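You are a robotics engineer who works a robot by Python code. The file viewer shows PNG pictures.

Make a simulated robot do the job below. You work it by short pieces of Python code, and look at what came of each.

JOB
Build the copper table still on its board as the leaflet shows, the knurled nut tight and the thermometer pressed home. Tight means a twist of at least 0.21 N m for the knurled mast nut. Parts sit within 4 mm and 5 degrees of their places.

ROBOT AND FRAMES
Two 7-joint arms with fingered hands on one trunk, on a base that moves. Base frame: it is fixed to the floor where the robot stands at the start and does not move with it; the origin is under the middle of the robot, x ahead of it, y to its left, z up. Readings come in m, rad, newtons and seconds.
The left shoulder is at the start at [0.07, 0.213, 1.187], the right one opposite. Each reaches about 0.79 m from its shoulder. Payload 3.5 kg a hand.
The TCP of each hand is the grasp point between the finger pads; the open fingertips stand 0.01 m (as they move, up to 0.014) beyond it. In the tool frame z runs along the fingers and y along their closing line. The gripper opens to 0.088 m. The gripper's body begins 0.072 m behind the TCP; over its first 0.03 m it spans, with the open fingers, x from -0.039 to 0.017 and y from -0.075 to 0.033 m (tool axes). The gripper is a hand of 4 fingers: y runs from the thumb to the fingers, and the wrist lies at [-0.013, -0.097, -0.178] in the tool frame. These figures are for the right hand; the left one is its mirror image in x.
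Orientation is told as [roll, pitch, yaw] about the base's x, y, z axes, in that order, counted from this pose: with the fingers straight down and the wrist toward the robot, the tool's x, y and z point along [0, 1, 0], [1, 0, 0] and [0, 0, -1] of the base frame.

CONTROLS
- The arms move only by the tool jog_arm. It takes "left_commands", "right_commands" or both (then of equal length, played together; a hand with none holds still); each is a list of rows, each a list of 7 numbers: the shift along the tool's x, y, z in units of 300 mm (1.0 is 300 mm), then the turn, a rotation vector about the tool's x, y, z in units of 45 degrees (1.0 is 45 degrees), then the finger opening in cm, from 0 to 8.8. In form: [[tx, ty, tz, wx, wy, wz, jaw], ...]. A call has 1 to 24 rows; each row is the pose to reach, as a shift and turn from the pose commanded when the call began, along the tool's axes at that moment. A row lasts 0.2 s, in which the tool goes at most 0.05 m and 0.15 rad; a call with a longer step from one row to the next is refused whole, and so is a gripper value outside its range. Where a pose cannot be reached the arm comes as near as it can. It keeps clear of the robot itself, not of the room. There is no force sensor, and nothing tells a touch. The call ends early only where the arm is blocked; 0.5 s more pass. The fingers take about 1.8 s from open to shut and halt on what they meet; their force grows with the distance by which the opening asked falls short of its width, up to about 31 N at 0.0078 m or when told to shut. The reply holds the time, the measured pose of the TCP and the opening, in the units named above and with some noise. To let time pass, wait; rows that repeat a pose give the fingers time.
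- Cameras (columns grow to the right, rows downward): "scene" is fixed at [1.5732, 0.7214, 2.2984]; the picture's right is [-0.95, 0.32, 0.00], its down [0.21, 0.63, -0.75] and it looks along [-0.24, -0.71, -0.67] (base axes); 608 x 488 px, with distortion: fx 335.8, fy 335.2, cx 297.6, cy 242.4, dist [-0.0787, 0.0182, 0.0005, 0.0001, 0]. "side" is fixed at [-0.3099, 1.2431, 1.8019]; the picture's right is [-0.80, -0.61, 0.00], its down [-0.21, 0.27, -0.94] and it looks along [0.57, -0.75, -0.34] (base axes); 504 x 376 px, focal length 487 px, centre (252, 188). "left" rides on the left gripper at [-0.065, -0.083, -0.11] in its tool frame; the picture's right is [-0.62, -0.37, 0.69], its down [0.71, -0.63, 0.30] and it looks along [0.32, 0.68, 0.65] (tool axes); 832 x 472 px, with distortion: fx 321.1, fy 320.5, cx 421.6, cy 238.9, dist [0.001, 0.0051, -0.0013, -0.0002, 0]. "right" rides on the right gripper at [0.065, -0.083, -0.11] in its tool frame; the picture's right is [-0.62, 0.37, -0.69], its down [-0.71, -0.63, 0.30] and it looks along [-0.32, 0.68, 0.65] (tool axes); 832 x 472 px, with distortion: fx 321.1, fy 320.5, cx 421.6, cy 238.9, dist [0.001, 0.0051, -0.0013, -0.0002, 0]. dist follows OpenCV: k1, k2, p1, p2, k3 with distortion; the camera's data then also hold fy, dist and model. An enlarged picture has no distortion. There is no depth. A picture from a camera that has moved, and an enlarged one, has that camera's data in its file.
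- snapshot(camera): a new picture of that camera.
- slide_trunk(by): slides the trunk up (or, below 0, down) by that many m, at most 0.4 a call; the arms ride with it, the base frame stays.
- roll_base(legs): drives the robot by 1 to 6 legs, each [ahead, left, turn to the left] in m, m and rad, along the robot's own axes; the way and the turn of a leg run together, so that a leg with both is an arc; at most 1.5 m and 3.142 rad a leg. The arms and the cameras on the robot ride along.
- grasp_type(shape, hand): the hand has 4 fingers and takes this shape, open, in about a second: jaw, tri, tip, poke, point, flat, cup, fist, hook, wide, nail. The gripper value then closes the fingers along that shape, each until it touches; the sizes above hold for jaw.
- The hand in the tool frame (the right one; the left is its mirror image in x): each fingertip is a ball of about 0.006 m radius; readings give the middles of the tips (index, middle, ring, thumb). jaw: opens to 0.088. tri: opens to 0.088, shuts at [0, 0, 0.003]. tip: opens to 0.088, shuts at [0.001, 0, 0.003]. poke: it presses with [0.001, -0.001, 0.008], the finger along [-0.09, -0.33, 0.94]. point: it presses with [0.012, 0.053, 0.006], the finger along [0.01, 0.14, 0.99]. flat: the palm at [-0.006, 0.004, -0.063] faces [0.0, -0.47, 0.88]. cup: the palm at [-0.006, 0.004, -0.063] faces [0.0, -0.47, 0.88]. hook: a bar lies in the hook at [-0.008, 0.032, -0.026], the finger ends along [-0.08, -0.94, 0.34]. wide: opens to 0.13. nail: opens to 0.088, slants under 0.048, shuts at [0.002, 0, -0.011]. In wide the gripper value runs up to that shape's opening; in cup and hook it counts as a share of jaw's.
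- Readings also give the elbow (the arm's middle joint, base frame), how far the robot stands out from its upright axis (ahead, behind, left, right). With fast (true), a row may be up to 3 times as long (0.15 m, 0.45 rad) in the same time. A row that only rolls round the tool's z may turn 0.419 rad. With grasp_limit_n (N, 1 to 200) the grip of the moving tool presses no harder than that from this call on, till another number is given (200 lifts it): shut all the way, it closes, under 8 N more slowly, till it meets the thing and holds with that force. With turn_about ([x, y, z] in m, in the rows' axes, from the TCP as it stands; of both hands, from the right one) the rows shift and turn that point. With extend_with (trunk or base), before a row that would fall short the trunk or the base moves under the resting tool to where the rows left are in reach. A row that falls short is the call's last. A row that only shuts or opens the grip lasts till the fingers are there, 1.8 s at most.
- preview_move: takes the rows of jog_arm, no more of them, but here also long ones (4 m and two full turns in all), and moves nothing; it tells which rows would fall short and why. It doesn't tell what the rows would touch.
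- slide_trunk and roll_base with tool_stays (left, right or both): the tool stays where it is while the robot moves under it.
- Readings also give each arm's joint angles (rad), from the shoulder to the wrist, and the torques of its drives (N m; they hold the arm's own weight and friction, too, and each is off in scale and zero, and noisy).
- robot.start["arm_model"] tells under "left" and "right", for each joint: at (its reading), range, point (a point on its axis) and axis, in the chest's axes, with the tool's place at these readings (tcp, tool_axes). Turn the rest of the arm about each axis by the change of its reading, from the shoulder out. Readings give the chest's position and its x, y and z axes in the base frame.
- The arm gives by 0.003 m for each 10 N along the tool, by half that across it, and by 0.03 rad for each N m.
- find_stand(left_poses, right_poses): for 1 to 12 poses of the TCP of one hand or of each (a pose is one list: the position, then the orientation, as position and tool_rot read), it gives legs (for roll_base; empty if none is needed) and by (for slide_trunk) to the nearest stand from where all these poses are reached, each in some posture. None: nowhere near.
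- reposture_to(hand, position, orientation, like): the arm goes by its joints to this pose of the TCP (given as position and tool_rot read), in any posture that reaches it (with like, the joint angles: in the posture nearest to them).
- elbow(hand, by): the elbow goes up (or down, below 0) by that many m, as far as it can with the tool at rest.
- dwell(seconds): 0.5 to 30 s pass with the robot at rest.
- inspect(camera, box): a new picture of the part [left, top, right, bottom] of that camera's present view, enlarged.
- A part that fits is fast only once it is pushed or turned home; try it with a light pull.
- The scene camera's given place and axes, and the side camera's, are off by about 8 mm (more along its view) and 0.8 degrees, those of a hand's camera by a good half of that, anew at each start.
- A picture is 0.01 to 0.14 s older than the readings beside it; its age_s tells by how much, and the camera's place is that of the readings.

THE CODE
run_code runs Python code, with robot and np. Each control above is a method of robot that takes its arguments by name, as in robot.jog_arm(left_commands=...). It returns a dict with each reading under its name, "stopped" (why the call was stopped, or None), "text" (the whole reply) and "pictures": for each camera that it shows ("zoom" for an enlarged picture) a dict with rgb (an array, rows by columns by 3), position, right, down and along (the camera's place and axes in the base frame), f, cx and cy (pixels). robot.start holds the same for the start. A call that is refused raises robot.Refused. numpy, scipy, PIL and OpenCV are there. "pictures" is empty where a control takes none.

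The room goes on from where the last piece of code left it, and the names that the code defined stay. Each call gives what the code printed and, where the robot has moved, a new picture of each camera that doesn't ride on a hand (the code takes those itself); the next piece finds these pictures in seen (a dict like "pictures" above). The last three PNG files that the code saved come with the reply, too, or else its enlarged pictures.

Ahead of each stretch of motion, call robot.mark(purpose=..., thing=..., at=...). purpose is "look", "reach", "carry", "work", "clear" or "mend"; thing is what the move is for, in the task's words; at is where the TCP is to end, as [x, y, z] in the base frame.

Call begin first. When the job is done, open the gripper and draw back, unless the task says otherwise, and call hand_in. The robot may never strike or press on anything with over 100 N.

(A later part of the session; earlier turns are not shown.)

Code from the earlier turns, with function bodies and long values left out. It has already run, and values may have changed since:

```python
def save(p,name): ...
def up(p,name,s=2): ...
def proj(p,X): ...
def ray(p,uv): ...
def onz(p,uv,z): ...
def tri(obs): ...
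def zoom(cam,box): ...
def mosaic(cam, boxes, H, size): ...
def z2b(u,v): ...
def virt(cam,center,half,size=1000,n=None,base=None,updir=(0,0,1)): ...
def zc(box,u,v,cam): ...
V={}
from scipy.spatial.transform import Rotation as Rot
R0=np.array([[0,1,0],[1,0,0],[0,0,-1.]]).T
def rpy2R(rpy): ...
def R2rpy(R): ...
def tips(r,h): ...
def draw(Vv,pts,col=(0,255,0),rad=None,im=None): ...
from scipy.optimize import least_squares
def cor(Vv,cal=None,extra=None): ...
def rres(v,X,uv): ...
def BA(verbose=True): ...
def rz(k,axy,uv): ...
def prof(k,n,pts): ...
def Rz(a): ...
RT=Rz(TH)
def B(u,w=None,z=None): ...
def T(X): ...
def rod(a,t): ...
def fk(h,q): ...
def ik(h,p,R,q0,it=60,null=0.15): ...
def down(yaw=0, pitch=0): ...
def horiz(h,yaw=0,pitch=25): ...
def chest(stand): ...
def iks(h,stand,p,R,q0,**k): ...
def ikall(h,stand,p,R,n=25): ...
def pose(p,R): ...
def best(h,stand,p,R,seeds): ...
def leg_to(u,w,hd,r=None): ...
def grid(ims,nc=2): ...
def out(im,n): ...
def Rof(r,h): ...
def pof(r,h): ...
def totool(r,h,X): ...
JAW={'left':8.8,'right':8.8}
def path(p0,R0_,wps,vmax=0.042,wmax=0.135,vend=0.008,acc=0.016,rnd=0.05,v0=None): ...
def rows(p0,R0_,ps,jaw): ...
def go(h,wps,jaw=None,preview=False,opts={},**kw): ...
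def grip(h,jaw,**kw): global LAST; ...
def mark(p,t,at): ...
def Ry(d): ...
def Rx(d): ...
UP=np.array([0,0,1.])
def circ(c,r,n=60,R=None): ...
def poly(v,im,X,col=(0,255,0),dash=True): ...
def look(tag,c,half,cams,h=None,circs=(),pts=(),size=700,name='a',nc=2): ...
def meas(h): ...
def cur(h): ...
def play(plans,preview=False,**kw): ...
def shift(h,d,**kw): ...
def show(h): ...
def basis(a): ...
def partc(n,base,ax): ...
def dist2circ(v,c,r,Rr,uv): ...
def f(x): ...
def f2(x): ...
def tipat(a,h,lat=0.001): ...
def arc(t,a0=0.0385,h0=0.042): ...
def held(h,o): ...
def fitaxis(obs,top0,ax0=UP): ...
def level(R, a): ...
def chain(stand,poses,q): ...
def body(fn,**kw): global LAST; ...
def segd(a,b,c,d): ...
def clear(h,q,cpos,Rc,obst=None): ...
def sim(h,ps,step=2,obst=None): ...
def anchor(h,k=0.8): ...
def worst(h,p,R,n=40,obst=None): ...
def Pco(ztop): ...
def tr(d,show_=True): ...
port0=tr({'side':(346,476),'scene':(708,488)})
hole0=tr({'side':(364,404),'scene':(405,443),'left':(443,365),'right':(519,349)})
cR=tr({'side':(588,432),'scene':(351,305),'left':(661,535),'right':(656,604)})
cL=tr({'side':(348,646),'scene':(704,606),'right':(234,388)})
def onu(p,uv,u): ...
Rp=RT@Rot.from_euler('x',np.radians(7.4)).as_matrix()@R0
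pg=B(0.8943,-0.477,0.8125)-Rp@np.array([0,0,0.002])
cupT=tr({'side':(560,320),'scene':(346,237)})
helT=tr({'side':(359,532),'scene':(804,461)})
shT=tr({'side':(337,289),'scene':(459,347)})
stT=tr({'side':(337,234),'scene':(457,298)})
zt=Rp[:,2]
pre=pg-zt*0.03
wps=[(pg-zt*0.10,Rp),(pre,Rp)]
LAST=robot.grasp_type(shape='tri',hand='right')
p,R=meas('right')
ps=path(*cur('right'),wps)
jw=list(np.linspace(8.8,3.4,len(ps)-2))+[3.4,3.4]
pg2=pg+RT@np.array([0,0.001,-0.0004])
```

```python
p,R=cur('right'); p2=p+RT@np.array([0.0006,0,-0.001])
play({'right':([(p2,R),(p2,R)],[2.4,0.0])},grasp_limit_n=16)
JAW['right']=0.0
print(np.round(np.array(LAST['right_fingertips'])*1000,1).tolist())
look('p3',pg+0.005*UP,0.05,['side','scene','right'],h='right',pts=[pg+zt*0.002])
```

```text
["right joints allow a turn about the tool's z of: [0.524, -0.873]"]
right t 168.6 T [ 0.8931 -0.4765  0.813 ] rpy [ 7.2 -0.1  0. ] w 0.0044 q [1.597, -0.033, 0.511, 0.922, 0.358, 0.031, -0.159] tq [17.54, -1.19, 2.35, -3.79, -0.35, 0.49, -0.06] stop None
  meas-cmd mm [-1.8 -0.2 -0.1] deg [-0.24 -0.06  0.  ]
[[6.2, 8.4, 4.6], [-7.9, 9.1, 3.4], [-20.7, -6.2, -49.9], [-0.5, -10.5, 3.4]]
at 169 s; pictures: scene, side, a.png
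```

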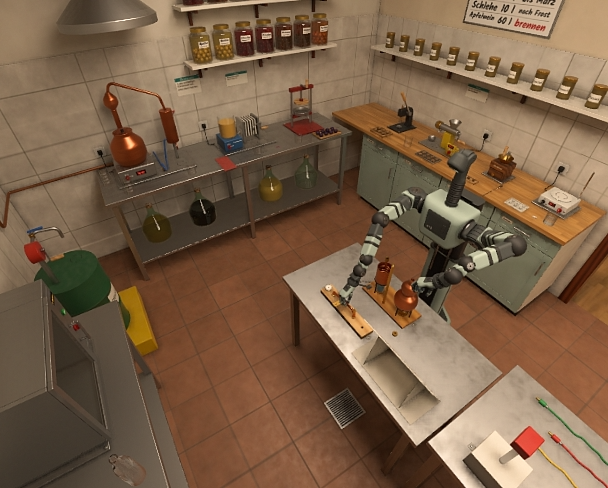

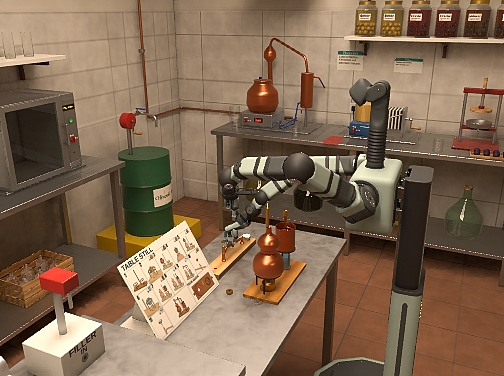

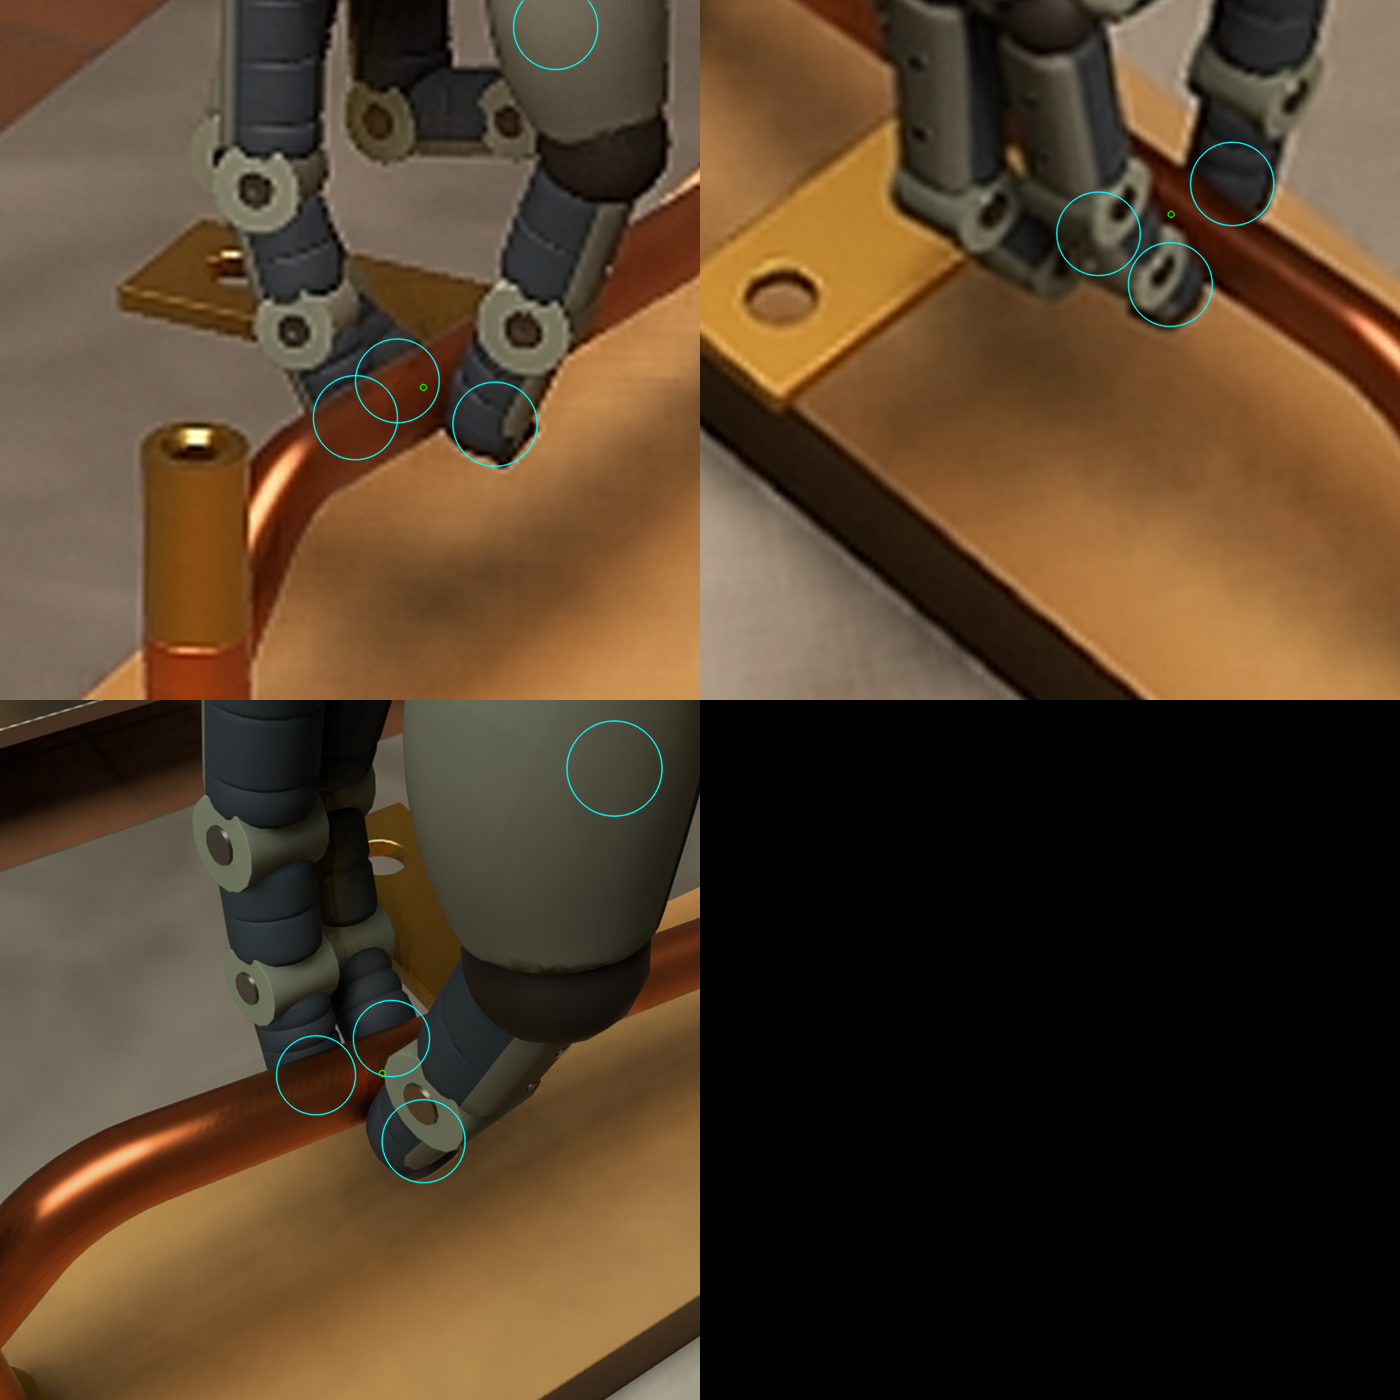

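```python
G0=LAST
p,R=cur('right')
dfin=np.r_[(0.5*(helT+cupT)-0.5*(cL+cR))[:2],1.0223-0.7667]
print(T(dfin))
mark('carry','pipe',p+dfin)
go('right',[(p+0.025*UP,R,0.008),(p+0.07*UP,R)],vmax=0.02,vend=0.004)
print(np.round(np.array(LAST['right_fingertips'])*1000,1).tolist())
key0={'port':port0,'hole':hole0,'cL':cL,'cR':cR}
kt={k:totool(G0,'right',X) for k,X in key0.items()}
pts=[held('right',o) for o in kt.values()]
look('p4',0.5*(pts[2]+pts[3])+0.025*UP,0.125,['side','scene','right'],h='right',pts=pts,size=900)
```

```text
[-0.26066982  0.11013916  0.2556    ]
["right joints allow a turn about the tool's z of: [0.698, -1.047]"]
right t 170.3 T [ 0.893  -0.4774  0.8825] rpy [ 7.2 -0.1  0. ] w 0.0034 q [1.801, 0.01, 0.546, 1.115, 0.419, 0.01, -0.126] tq [18.53, -0.01, 3.41, -3.88, -0.43, 0.7, -0.03] stop None
  meas-cmd mm [-1.9 -1.1 -0.6] deg [-0.24 -0.06  0.  ]
[[6.5, 7.9, 4.7], [-7.9, 9.1, 3.4], [-21.3, -3.7, -55.0], [-0.5, -10.5, 3.4]]
at 170 s; pictures: scene, side, a.png
```

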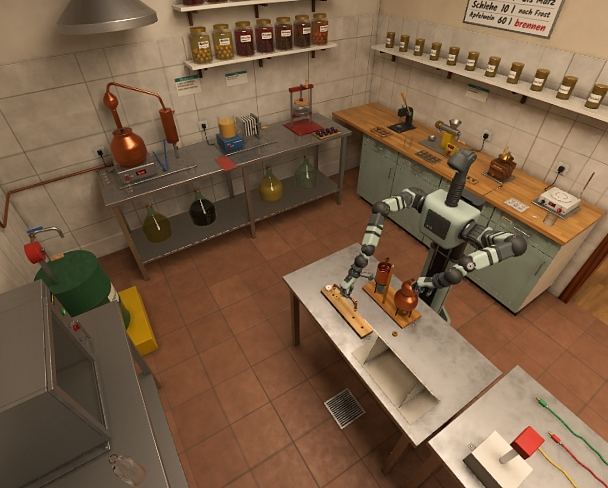

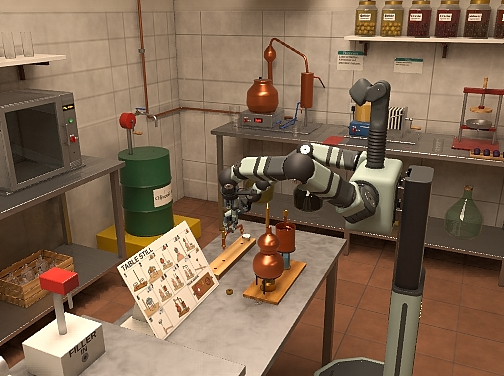

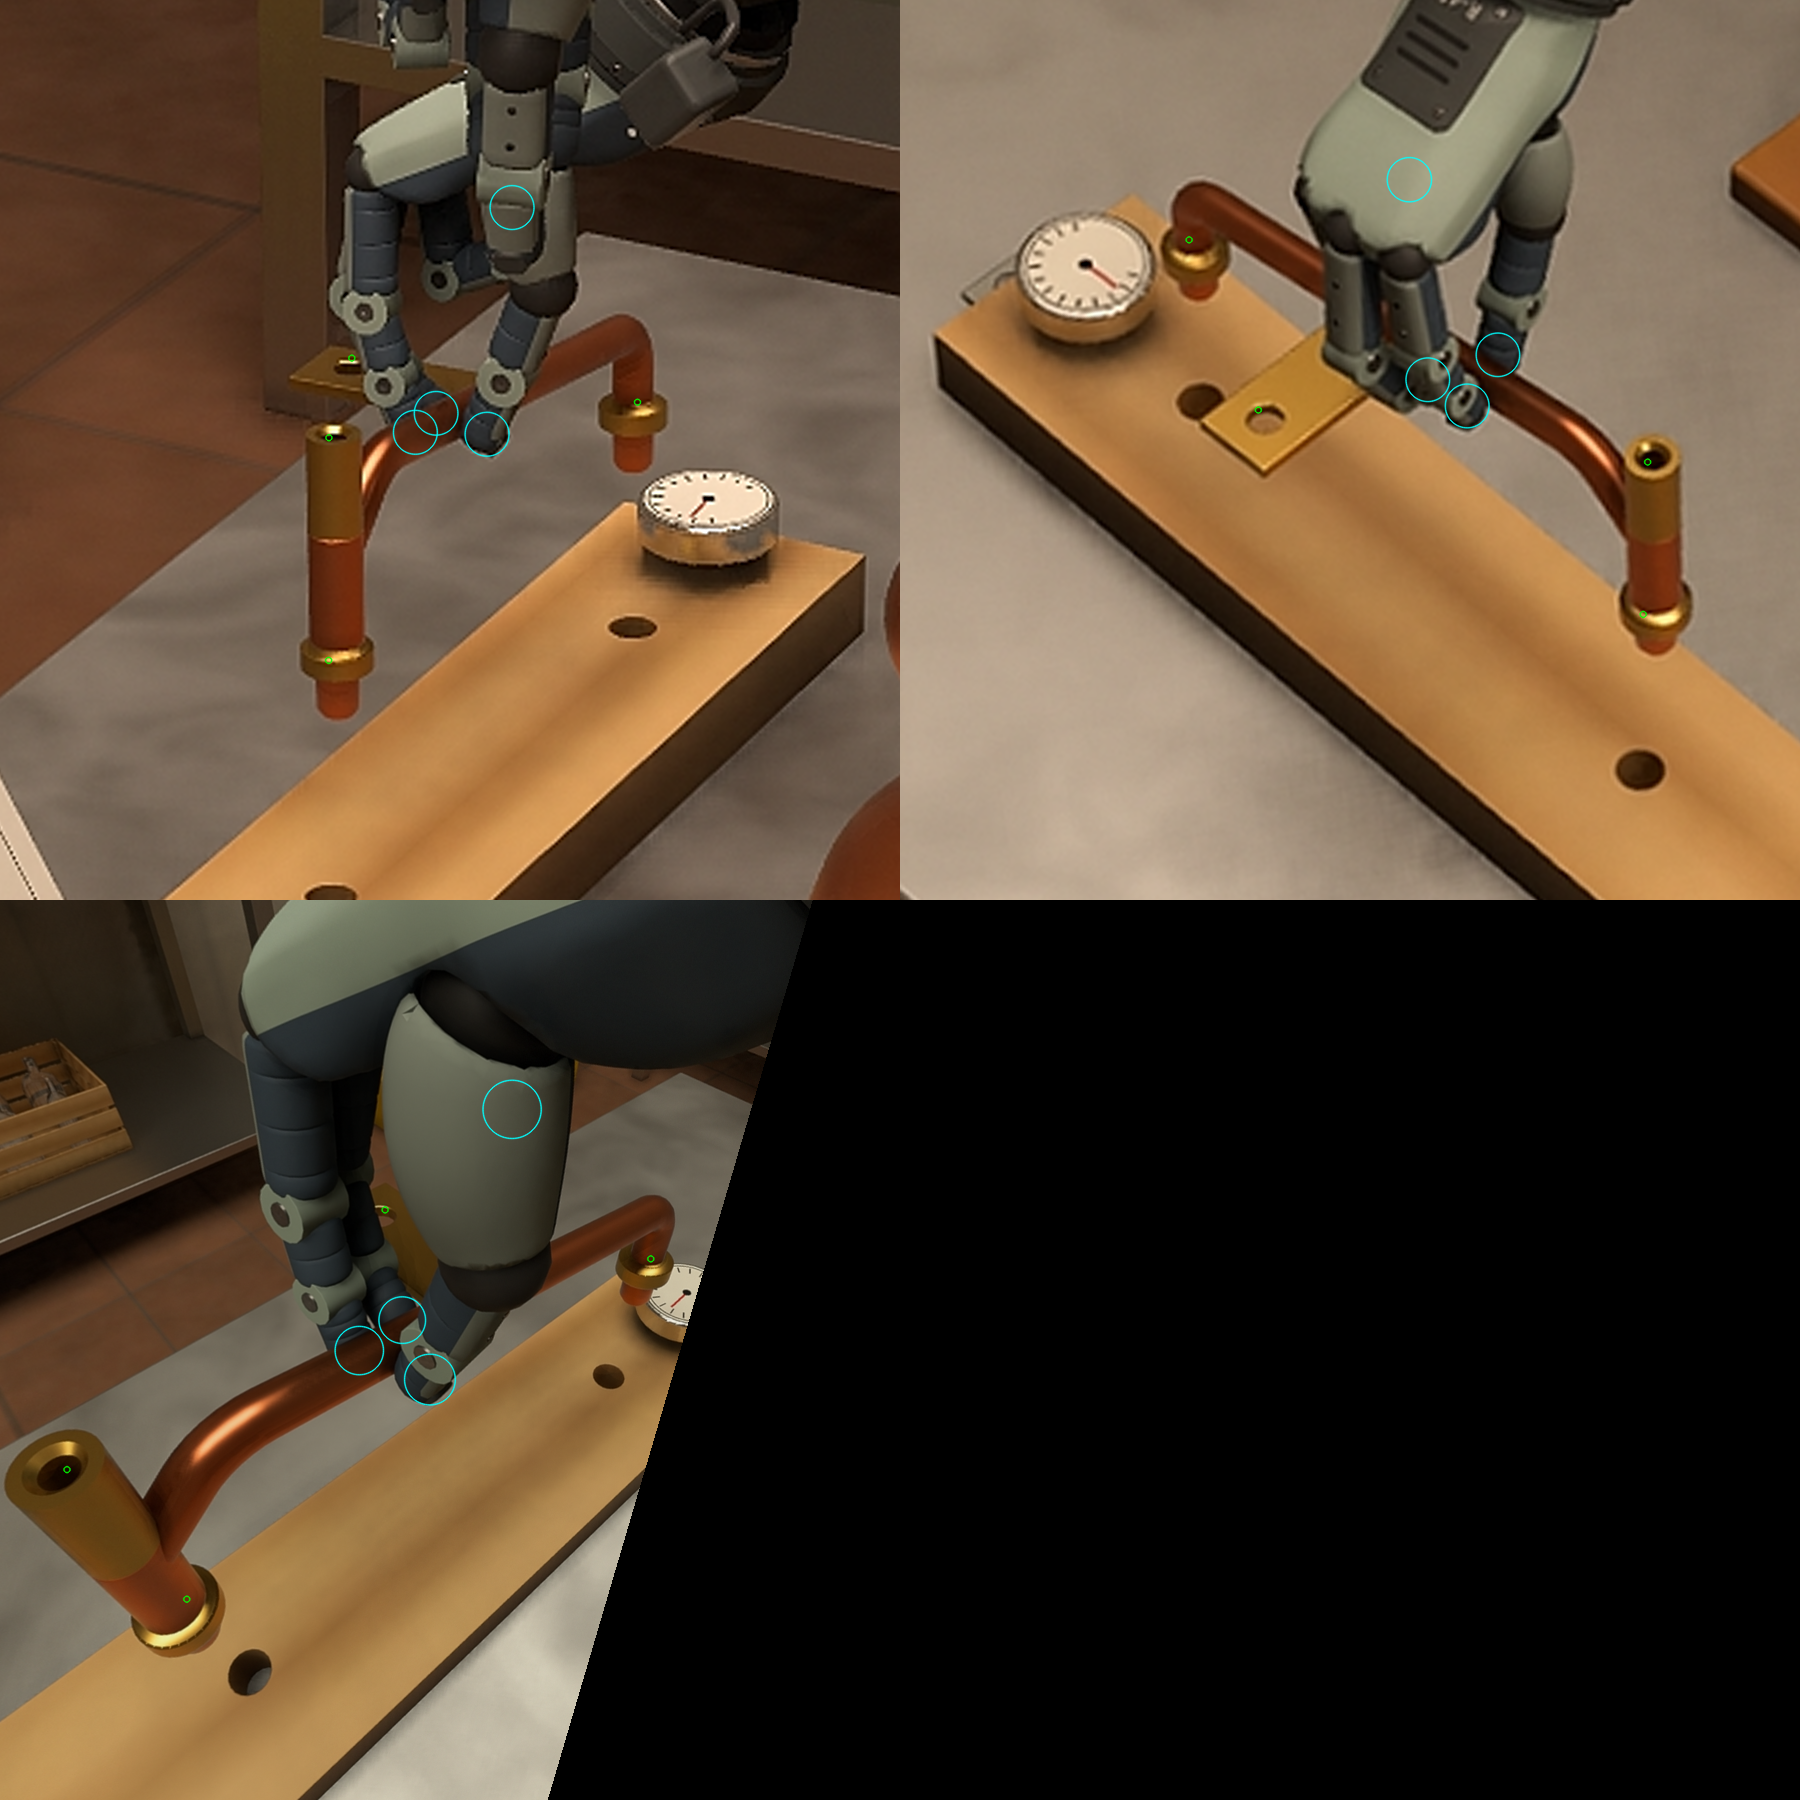

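```python
PM={'port':np.array([0,0,0.0683]),'hole':np.array([0.0480,-0.102,0.0400]),'cL':np.array([0,0,0.0023]),'cR':np.array([0,-0.1855,0.0023]),'sL':np.array([0,0,-0.012]),'sR':np.array([0,-0.1855,-0.012])}
def fitpipe(tag,obs,X0):
    cv={k:cor(V[tag,k]) for k in obs}
    def f(x):
        Rr=RT@Rot.from_rotvec(x[3:]).as_matrix(); r=[]
        for k,d in obs.items():
            for n,uv in d.items():
                X=x[:3]+Rr@PM[n]; s=np.linalg.norm(X-cv[k]['position'])/cv[k]['f']*1000
                r+=list((proj(cv[k],X)[0]-uv)*s)
        return np.array(r)
    s=least_squares(f,np.r_[X0,0,0,0],x_scale=[.001]*3+[.01]*3)
    print('origin',T(s.x[:3]).round(4),'rot deg',np.degrees(s.x[3:]).round(2),'res',s.fun.round(1))
    return s.x[:3],RT@Rot.from_rotvec(s.x[3:]).as_matrix()
o0=fitpipe('p0',{'side':{'port':(346,476),'hole':(364,404),'cL':(348,646),'cR':(588,432)},'scene':{'port':(708,488),'hole':(405,443),'cL':(704,606),'cR':(351,305)}},cL)
o1=fitpipe('p4',{'side':{'port':(333,435),'hole':(348,367),'cL':(337,659),'cR':(633,413)},'scene':{'port':(753,457),'hole':(365,417),'cL':(756,610),'cR':(296,258)}},cL+0.07*UP)
o2=fitpipe('p4',{'side':{'port':(333,435),'hole':(348,367),'cL':(337,659),'cR':(633,413)},'scene':{'port':(753,457),'hole':(365,417),'cL':(756,610),'cR':(296,258)},'right':{'port':(57,570),'cR':(644,368),'cL':(178,710)}},cL+0.07*UP)
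p,R=meas('right')
po,Ro=o1
pin,Rin=R.T@(po-p),R.T@Ro      # pipe frame in tool
yawf=np.arctan2(T(cupT-helT)[0],-T(cupT-helT)[1])*0.5
print('socket line yaw',np.degrees(yawf)*2)
Rpf=RT@Rz(yawf)
mid=0.5*(helT+cupT); opf=mid-Rpf@np.array([0,-0.1855/2,0]); opf[2]=1.0223
print('hole at',T(opf+Rpf@PM['hole']),'stud',T(stT))
Rh=Rpf@Rin.T; ph=opf-Rh@pin
print(T(ph),np.degrees(Rot.from_matrix(RT.T@Rh@R0.T).as_euler('xyz')))
```

```text
origin [ 0.8941 -0.4069  0.7667] rot deg [-0.05 -0.27  0.07] res [-0.1  0.  -0.1 -0.2 -0.4  0.4 -0.3  0.5  0.1  0.3  0.1 -0.1 -0.3 -1.1  0.  -0.3]
origin [ 0.891  -0.4054  0.8378] rot deg [1.56 0.79 1.1 ] res [-0.1 -0.2  0.2  0.2 -0.6  0.3 -0.6  0.8  0.2 -0.2  0.3  0.3 -0.1 -0.4 -0.5 -1.3]
origin [ 0.8913 -0.4051  0.8382] rot deg [1.63 0.86 0.93] res [-0.5 -0.6  0.1 -0.  -1.  -0.  -0.5  0.8  0.1 -0.2  0.3  0.3 -0.1 -0.3 -0.1 -1.4  0.2  0.4 -0.6  0.1  0.8  0.2]
socket line yaw 0.8225857159164354
hole at [ 0.68157528 -0.39834609  1.0623    ] stud [ 0.68196422 -0.3992051   1.07716259]
[ 0.63330197 -0.36749164  1.0689714 ] [ 5.61112878 -0.86020422 -0.67598521]
at 170 s; pictures: none, as the robot has not moved
```

```python
p,R=cur('right')
wps=[(B(0.885,-0.46,1.14),Rh),(ph+0.072*UP,Rh),(ph+0.030*UP,Rh,0.012)]
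r=go('right',wps,preview=True,rnd=[0.12,0.025],vmax=0.038,acc=0.012)
ps=path(*cur('right'),wps,rnd=[0.12,0.025],vmax=0.038,acc=0.012)
for q_,R_ in ps: print(T(q_).round(3),end=' ')
```

```text
17 rows; every row is in reach
right fingertips at the last pose, as now bent (base frame): [[0.703, -0.214, 1.096], [0.707, -0.227, 1.095], [0.698, -0.249, 1.151], [0.687, -0.224, 1.096]]
[ 0.894 -0.475  0.896] [ 0.893 -0.474  0.921] [ 0.892 -0.472  0.956] [ 0.891 -0.469  0.993] [ 0.889 -0.467  1.029] [ 0.883 -0.463  1.065] [ 0.868 -0.456  1.098] [ 0.843 -0.445  1.122] [ 0.811 -0.433  1.136] [ 0.777 -0.42   1.14 ] [ 0.742 -0.408  1.141] [ 0.708 -0.395  1.141] [ 0.673 -0.382  1.141] [ 0.644 -0.371  1.138] [ 0.634 -0.368  1.122] [ 0.633 -0.367  1.11 ] [ 0.633 -0.367  1.099]
at 170 s; pictures: scene, side
```

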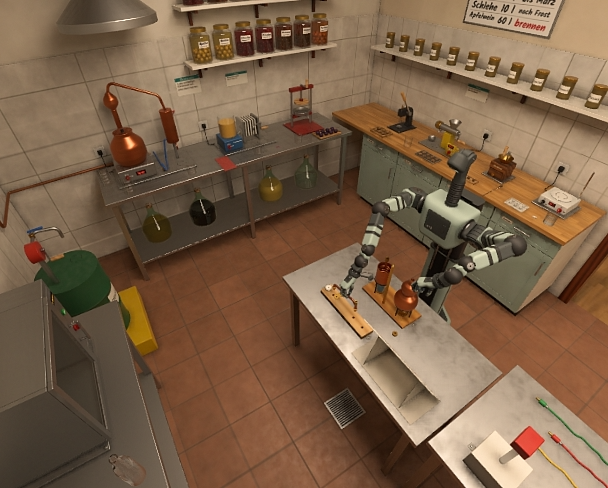

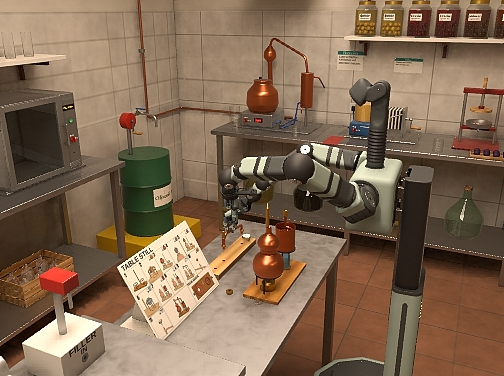

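```python
go('right',wps,rnd=[0.12,0.025],vmax=0.038,acc=0.012)
def pipepts():
    p,R=meas('right'); return {k:p+R@(pin+Rin@v) for k,v in PM.items()}
pp=pipepts()
print({k:T(v).round(4) for k,v in pp.items()})
look('p5',B(0.645,-0.39,1.065),0.125,['side','scene','right','left'],pts=list(pp.values())+[helT,cupT,stT],size=900)
```

```text
["right joints allow a turn about the tool's z of: [0.524, -3.665]"]
right t 174.2 T [ 0.6321 -0.3697  1.0985] rpy [ 5.7 -1.1 -0.5] w 0.0034 q [2.646, -0.082, 1.115, 2.065, 0.922, -0.117, 0.634] tq [8.87, 4.83, 2.25, -4.18, 0.38, 0.58, -0.1] stop None
  meas-cmd mm [-1.2 -2.2 -0.5] deg [ 0.12 -0.23  0.22]
{'port': array([ 0.6313, -0.2989,  1.1203]), 'hole': array([ 0.6805, -0.4003,  1.092 ]), 'cL': array([ 0.6315, -0.2988,  1.0543]), 'cR': array([ 0.6336, -0.4843,  1.0539]), 'sL': array([ 0.6316, -0.2988,  1.04  ]), 'sR': array([ 0.6336, -0.4843,  1.0396])}
at 174 s; pictures: scene, side, a.png
```

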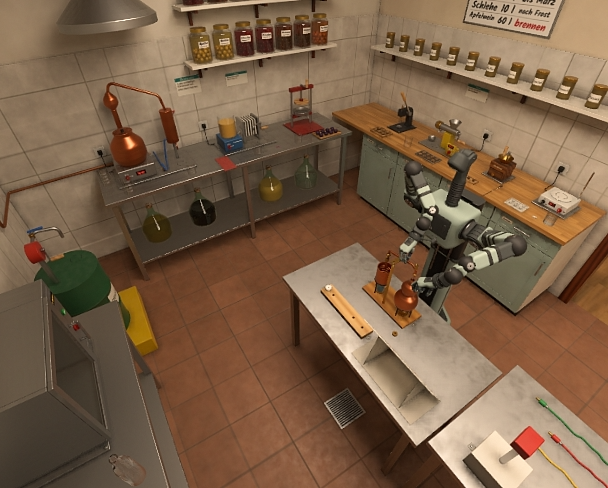

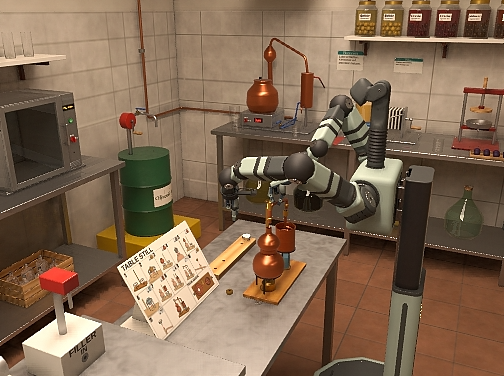

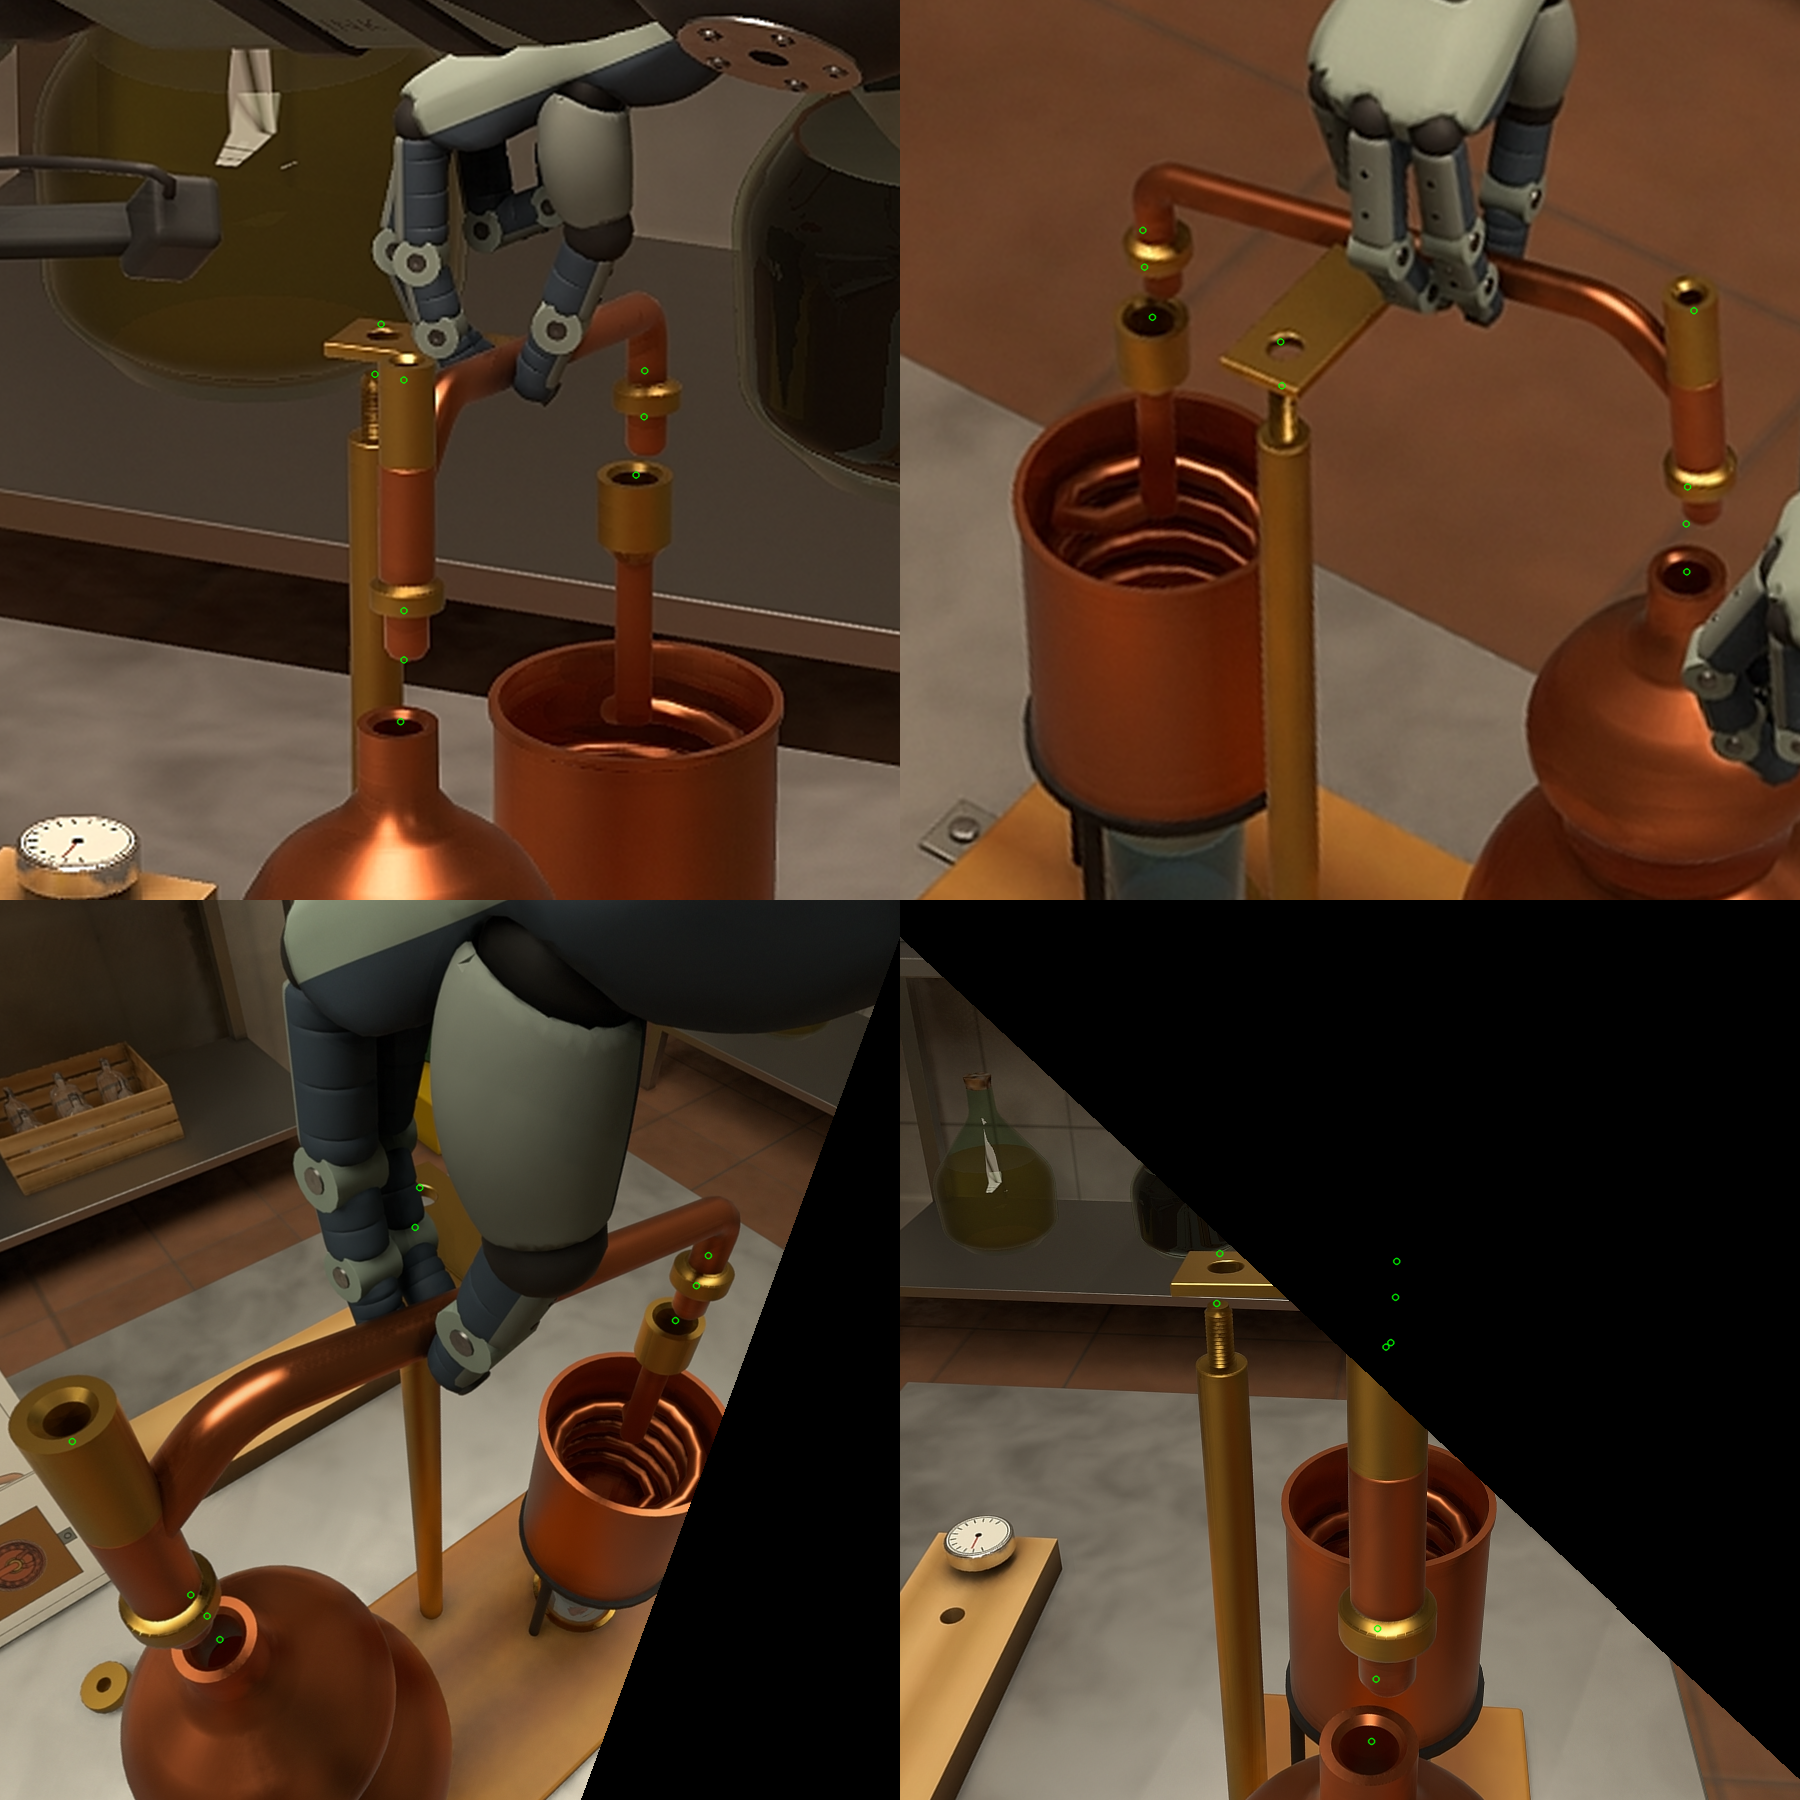

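```python
TG={'hel':helT,'cup':cupT,'st':stT,'sh':shT}
def fitrel(tag,obs,X0):
    cv={k:cor(V[tag,k]) for k in obs}; off={}
    for k,d in obs.items():
        e=[np.array(uv)-proj(cv[k],TG[n])[0] for n,uv in d.items() if n in TG]; off[k]=np.mean(e,0) if e else np.zeros(2); print(k,np.round(e,1).tolist())
    o2={k:{n:np.array(uv)-off[k] for n,uv in d.items() if n in PM} for k,d in obs.items()}
    return fitpipe(tag,o2,X0)
obs={'side':{'port':(407,361),'hole':(380,335),'cL':(407,597),'cR':(647,396),'hel':(398,721),'cup':(634,475),'st':(372,375)},
'scene':{'port':(790,296),'hole':(385,346),'cL':(801,474),'cR':(258,247),'hel':(787,572),'cup':(252,317),'sh':(383,433)},
'right':{'port':(64,513),'cL':(170,703),'cR':(702,373),'hel':(214,738),'cup':(672,420)},
'left':{'hole':(325,367),'cL':(487,725),'hel':(468,842),'st':(319,405),'sh':(322,464)}}
oa=fitrel('p5',{k:obs[k] for k in ['side','scene']},pp['cL'])
ob=fitrel('p5',obs,pp['cL'])
for o in (oa,ob): print({k:T(o[0]+o[1]@PM[k]).round(4).tolist() for k in ['sL','sR','hole']})
print(T(helT),T(cupT),T(stT))
print(np.round(np.array(LAST['right_fingertips'])*1000,1).tolist())
```

```text
side [[-2.2, -0.3], [-1.6, 0.4], [-2.6, 1.2]]
scene [[0.7, 0.6], [0.0, 0.2], [-1.0, -6.2]]
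origin [ 0.6292 -0.2959  1.0568] rot deg [3.66 1.4  0.66] res [-0.7  0.3  0.4  0.2 -0.5  0.6 -0.4  0.4  0.2 -0.7  0.   0.  -0.1 -0.6 -0.4 -0.5]
side [[-2.2, -0.3], [-1.6, 0.4], [-2.6, 1.2]]
scene [[0.7, 0.6], [0.0, 0.2], [-1.0, -6.2]]
right [[-5.5, -1.2], [-3.0, -0.1]]
left [[-3.2, 1.0], [2.7, 2.0], [4.0, -1.7]]
origin [ 0.6292 -0.2959  1.0568] rot deg [3.53 1.83 0.58] res [-1.2  0.2  0.3  0.2 -0.5  0.6 -0.1 -0.  -0.1 -0.4 -0.1  0.2 -0.2 -0.7 -0.3 -1.1 -0.3  1.   0.6 -0.4 -1.3  1.1 -0.1 -0.6  0.4 -0.9]
{'sL': [0.6289, -0.2951, 1.0448], 'sR': [0.6309, -0.4802, 1.0329], 'hole': [0.6793, -0.3996, 1.089]}
{'sL': [0.6288, -0.2952, 1.0448], 'sR': [0.6305, -0.4803, 1.0334], 'hole': [0.6794, -0.3997, 1.0889]}
[ 0.63219228 -0.29765569  1.02225117] [ 0.63482795 -0.48122609  1.02234129] [ 0.68196422 -0.3992051   1.07716259]
[[6.5, 7.9, 4.7], [-7.9, 9.1, 3.4], [-21.3, -3.7, -55.0], [-0.5, -10.5, 3.4]]
at 174 s; pictures: none, as the robot has not moved
```

```python
def movepart(h,act,des):
    (oa_,Ra),(od,Rd)=act,des; p,R=meas(h); pc,Rc=cur(h); D=Rd@Ra.T
    pn=od+D@(p-oa_); return pc+(pn-p),D@Rc
def pipedes(hgt,lead=(0,0)):
    Rd=RT@Rot.from_rotvec(np.radians([-lead[0],-lead[1],0])).as_matrix()@RT.T@Rpf
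    gp=np.array([0,-0.07,0.0])   # lead turns about a point under the grip
    return opf+hgt*UP+Rpf@gp-Rd@gp+RT@np.array([0.0002,-0.0003,0]),Rd
oc=(0.5*(oa[0]+ob[0]),Rot.from_matrix([oa[1],ob[1]]).mean().as_matrix())
pn,Rn=movepart('right',oc,pipedes(0.0225,(0.9,0.4)))
print(T(pn-cur('right')[0]))
go('right',[(pn,Rn)],vmax=0.008,wmax=0.03,vend=0.005)
des=pipedes(0.0225); ppts=[des[0]+des[1]@v for v in PM.values()]
look('p6',B(0.645,-0.39,1.06),0.125,['side','scene','right','left'],pts=ppts+[helT,cupT,stT],size=900)
```

```text
[ 0.00197811  0.00239534 -0.00736189]
["right joints allow a turn about the tool's z of: [0.175, -3.491]"]
right t 175.1 T [ 0.6342 -0.3673  1.0914] rpy [ 1.3 -2.8 -0.6] w 0.004 q [2.656, -0.168, 1.112, 2.023, 0.958, -0.143, 0.63] tq [9.63, 4.74, 2.06, -4.58, 0.69, 0.6, -0.06] stop None
  meas-cmd mm [-1.1 -2.2 -0.2] deg [0.12 0.19 0.18]
at 175 s; pictures: scene, side, a.png
```

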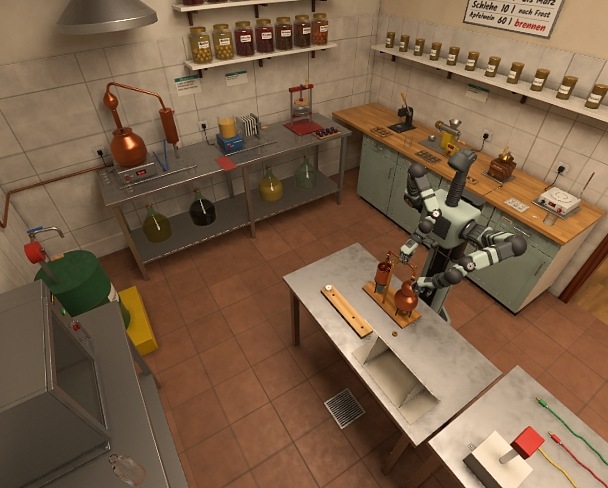

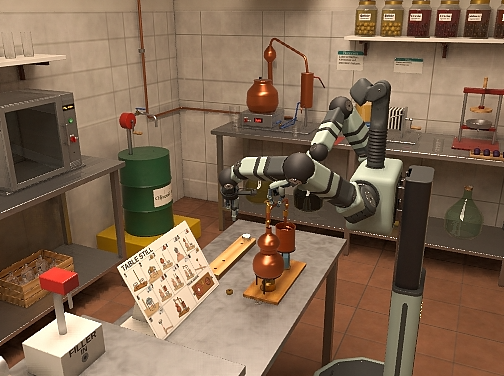

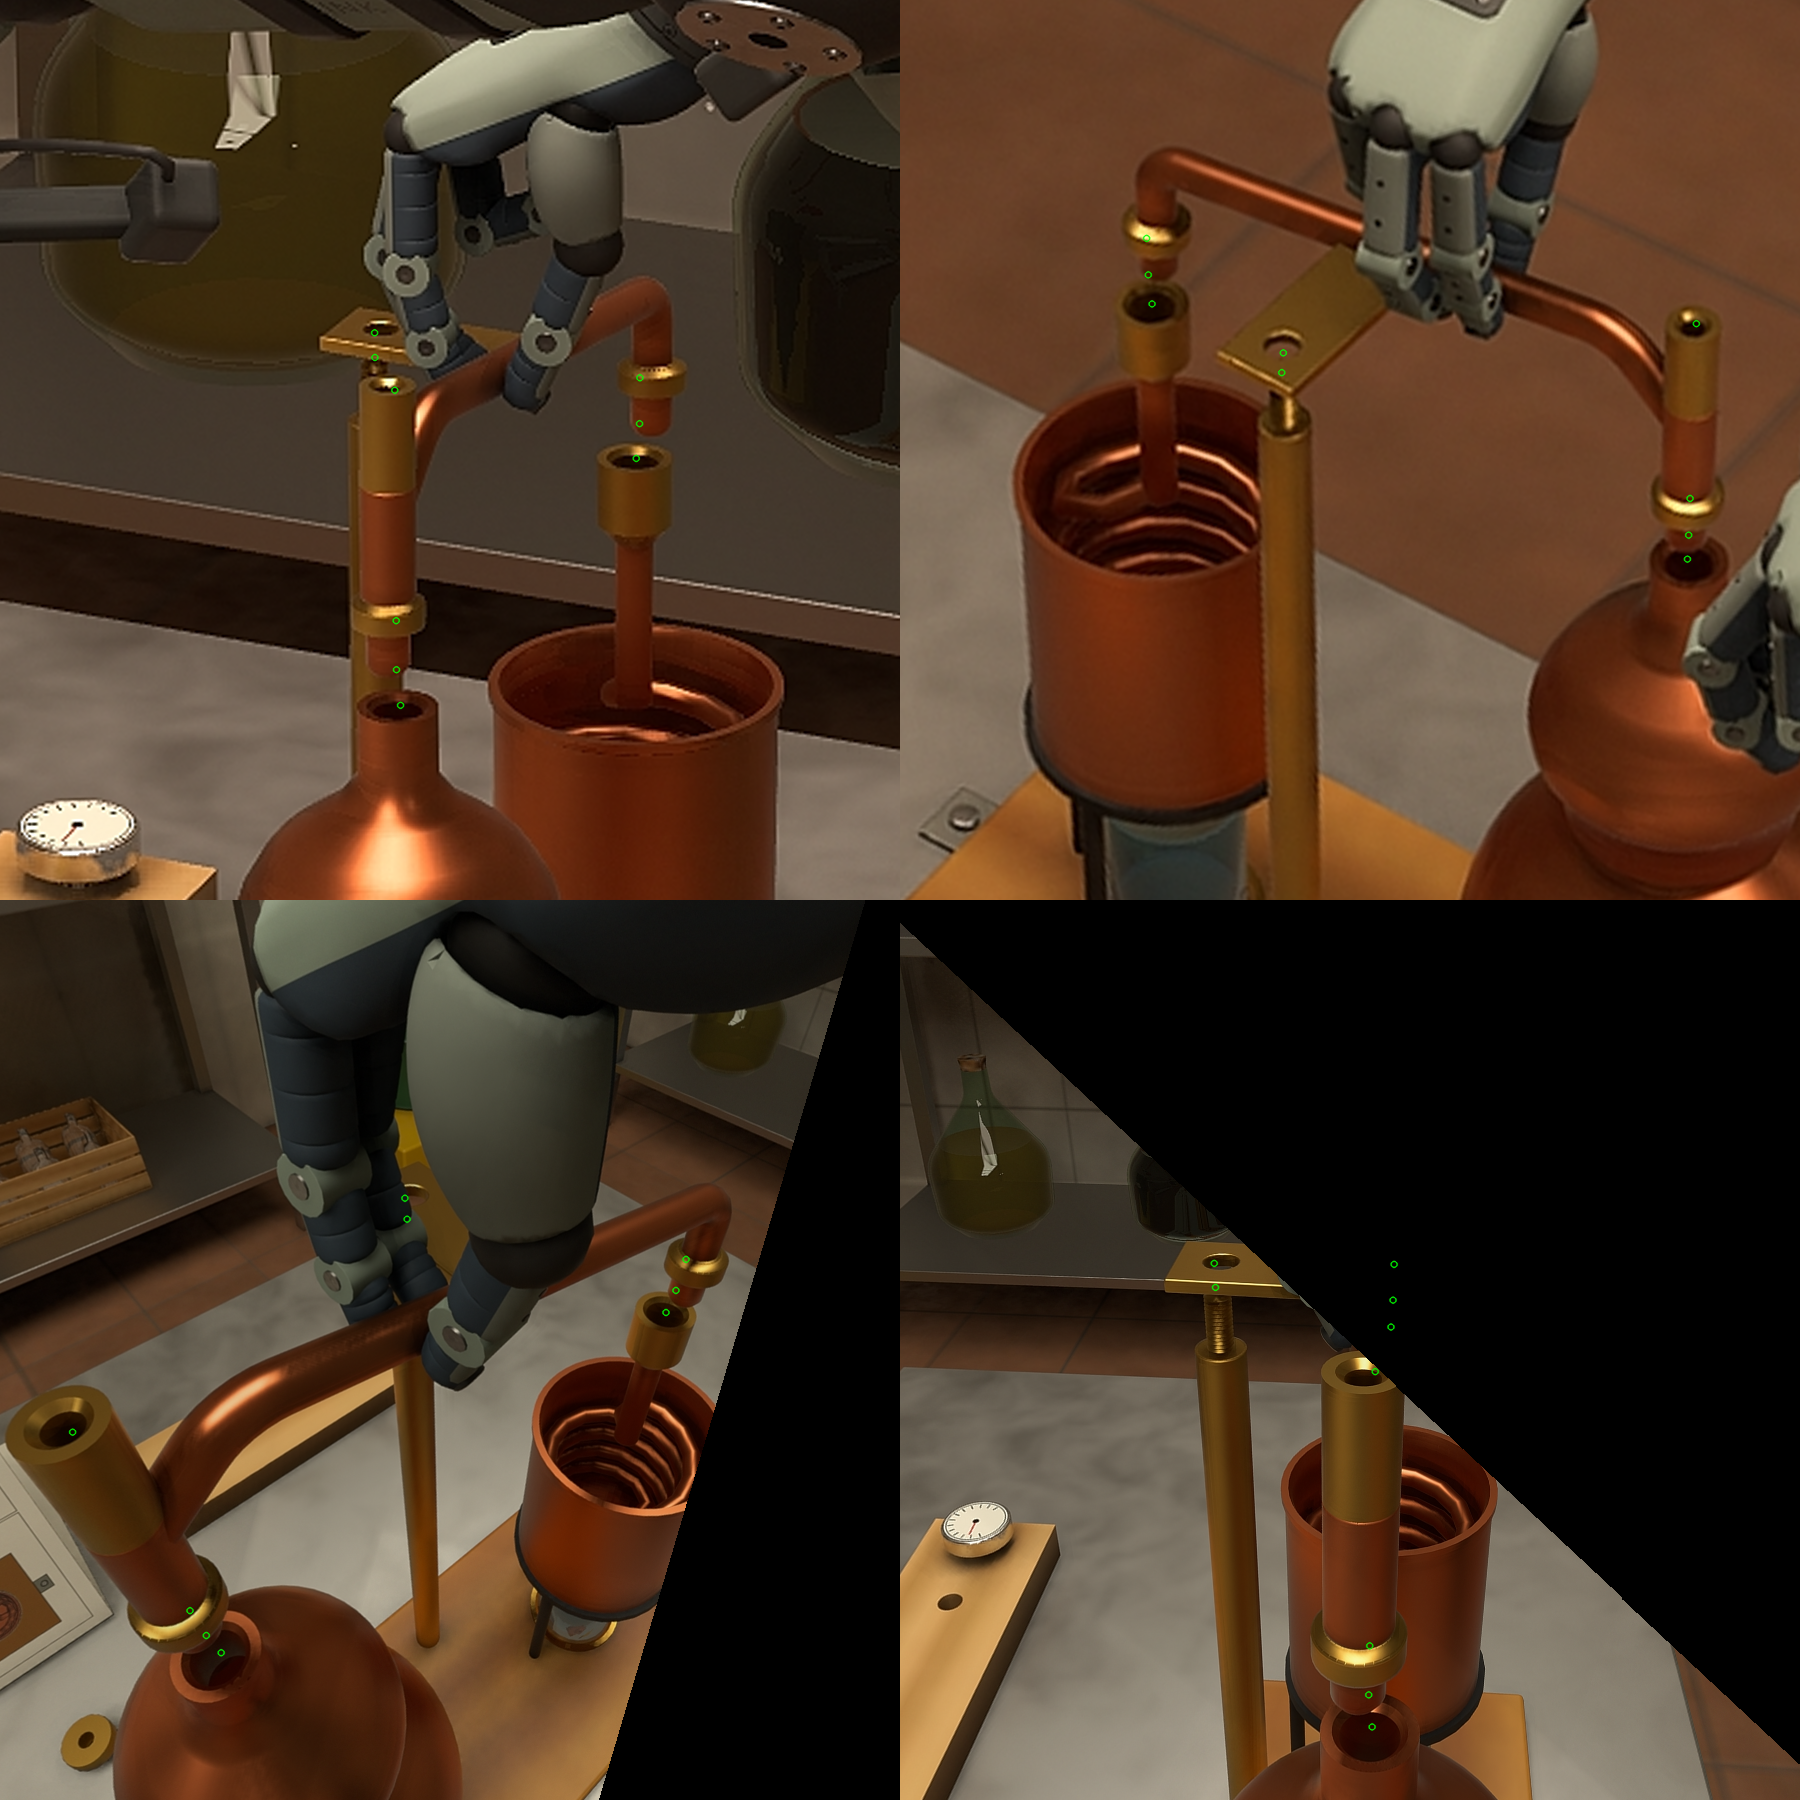

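```python
obs={'side':{'port':(386,385),'hole':(380,327),'cL':(388,617),'cR':(652,378),'hel':(398,705),'cup':(634,458)},
'scene':{'port':(793,322),'hole':(382,343),'cL':(787,504),'cR':(257,232),'hel':(789,559),'cup':(252,303)},
'right':{'port':(59,521),'cL':(178,706),'cR':(697,366),'hel':(215,754),'cup':(663,412)},
'left':{'hole':(321,361),'port':(461,471),'cL':(458,752),'hel':(469,829),'sh':(321,448)}}
oa=fitrel('p6',{k:obs[k] for k in ['side','scene']},pp['cL'])
ob=fitrel('p6',obs,pp['cL'])
for o in (oa,ob): print({k:T(o[0]+o[1]@PM[k]).round(4).tolist() for k in ['sL','sR','hole']})
print(T(helT),T(cupT),T(stT))
print(np.round(np.array(LAST['right_fingertips'])*1000,1).tolist())
```

```text
side [[-2.1, 0.1], [-1.8, 0.0]]
scene [[2.0, 0.3], [0.4, -0.5]]
origin [ 0.6354 -0.2969  1.0456] rot deg [ 0.24 -0.73 -1.6 ] res [ 0.4  0.2  0.1  0.2 -0.7 -0.2 -0.3  0.4  0.1  0.5  0.2  0.2 -0.2 -0.9 -0.2 -0.6]
side [[-2.1, 0.1], [-1.8, 0.0]]
scene [[2.0, 0.3], [0.4, -0.5]]
right [[-5.7, 1.7], [-2.6, -0.0]]
left [[-2.6, 2.5], [4.1, -2.2]]
origin [ 0.6353 -0.2967  1.0454] rot deg [ 0.07 -0.17 -1.77] res [-0.3  0.6  0.1  0.7 -0.6  0.1  0.2  0.3  0.2  1.1  0.4  0.5  0.1 -0.7  0.4 -1.1  0.2  0.4  0.2 -0.6 -1.5  0.1  0.2 -0.6  0.5 -0.4  0.3 -1.7]
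{'sL': [0.6356, -0.2969, 1.0336], 'sR': [0.6304, -0.4823, 1.0328], 'hole': [0.6801, -0.4004, 1.0858]}
{'sL': [0.6353, -0.2967, 1.0334], 'sR': [0.6296, -0.4821, 1.0331], 'hole': [0.68, -0.4002, 1.0854]}
[ 0.63219228 -0.29765569  1.02225117] [ 0.63482795 -0.48122609  1.02234129] [ 0.68196422 -0.3992051   1.07716259]
[[6.5, 7.9, 4.7], [-7.9, 9.1, 3.4], [-21.3, -3.7, -55.0], [1.5, -9.5, 3.1]]
at 175 s; pictures: none, as the robot has not moved
```

```python
oc=(0.5*(oa[0]+ob[0]),Rot.from_matrix([oa[1],ob[1]]).mean().as_matrix())
pn,Rn=movepart('right',oc,pipedes(0.022,(0.5,0.0)))
print(T(pn-cur('right')[0]))
go('right',[(pn,Rn),(pn-0.0135*UP,Rn)],vmax=0.005,wmax=0.02,vend=0.003,rnd=0.002)
print(np.round(np.array(LAST['right_fingertips'])*1000,1).tolist())
des=pipedes(0.0085); ppts=[des[0]+des[1]@v for v in PM.values()]
look('p7',B(0.645,-0.39,1.05),0.125,['side','scene','right','left'],pts=ppts+[helT,cupT,stT],size=900)
```

```text
[ 0.00063183  0.0003611  -0.00100236]
["right joints allow a turn about the tool's z of: [0.175, -3.316]"]
right t 176.4 T [ 0.6342 -0.3665  1.0762] rpy [ 0.7 -2.3  1.2] w 0.0046 q [2.628, -0.182, 1.093, 2.033, 0.937, -0.103, 0.614] tq [9.51, 4.94, 2.16, -3.9, 0.56, 0.64, 0.01] stop None
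  meas-cmd mm [-1.7 -1.7 -0.9] deg [ 0.2   0.14 -0.23]
[[6.5, 7.9, 4.7], [-7.9, 9.1, 3.4], [-21.3, -3.7, -55.0], [-0.4, -9.7, 1.8]]
at 176 s; pictures: scene, side, a.png
```

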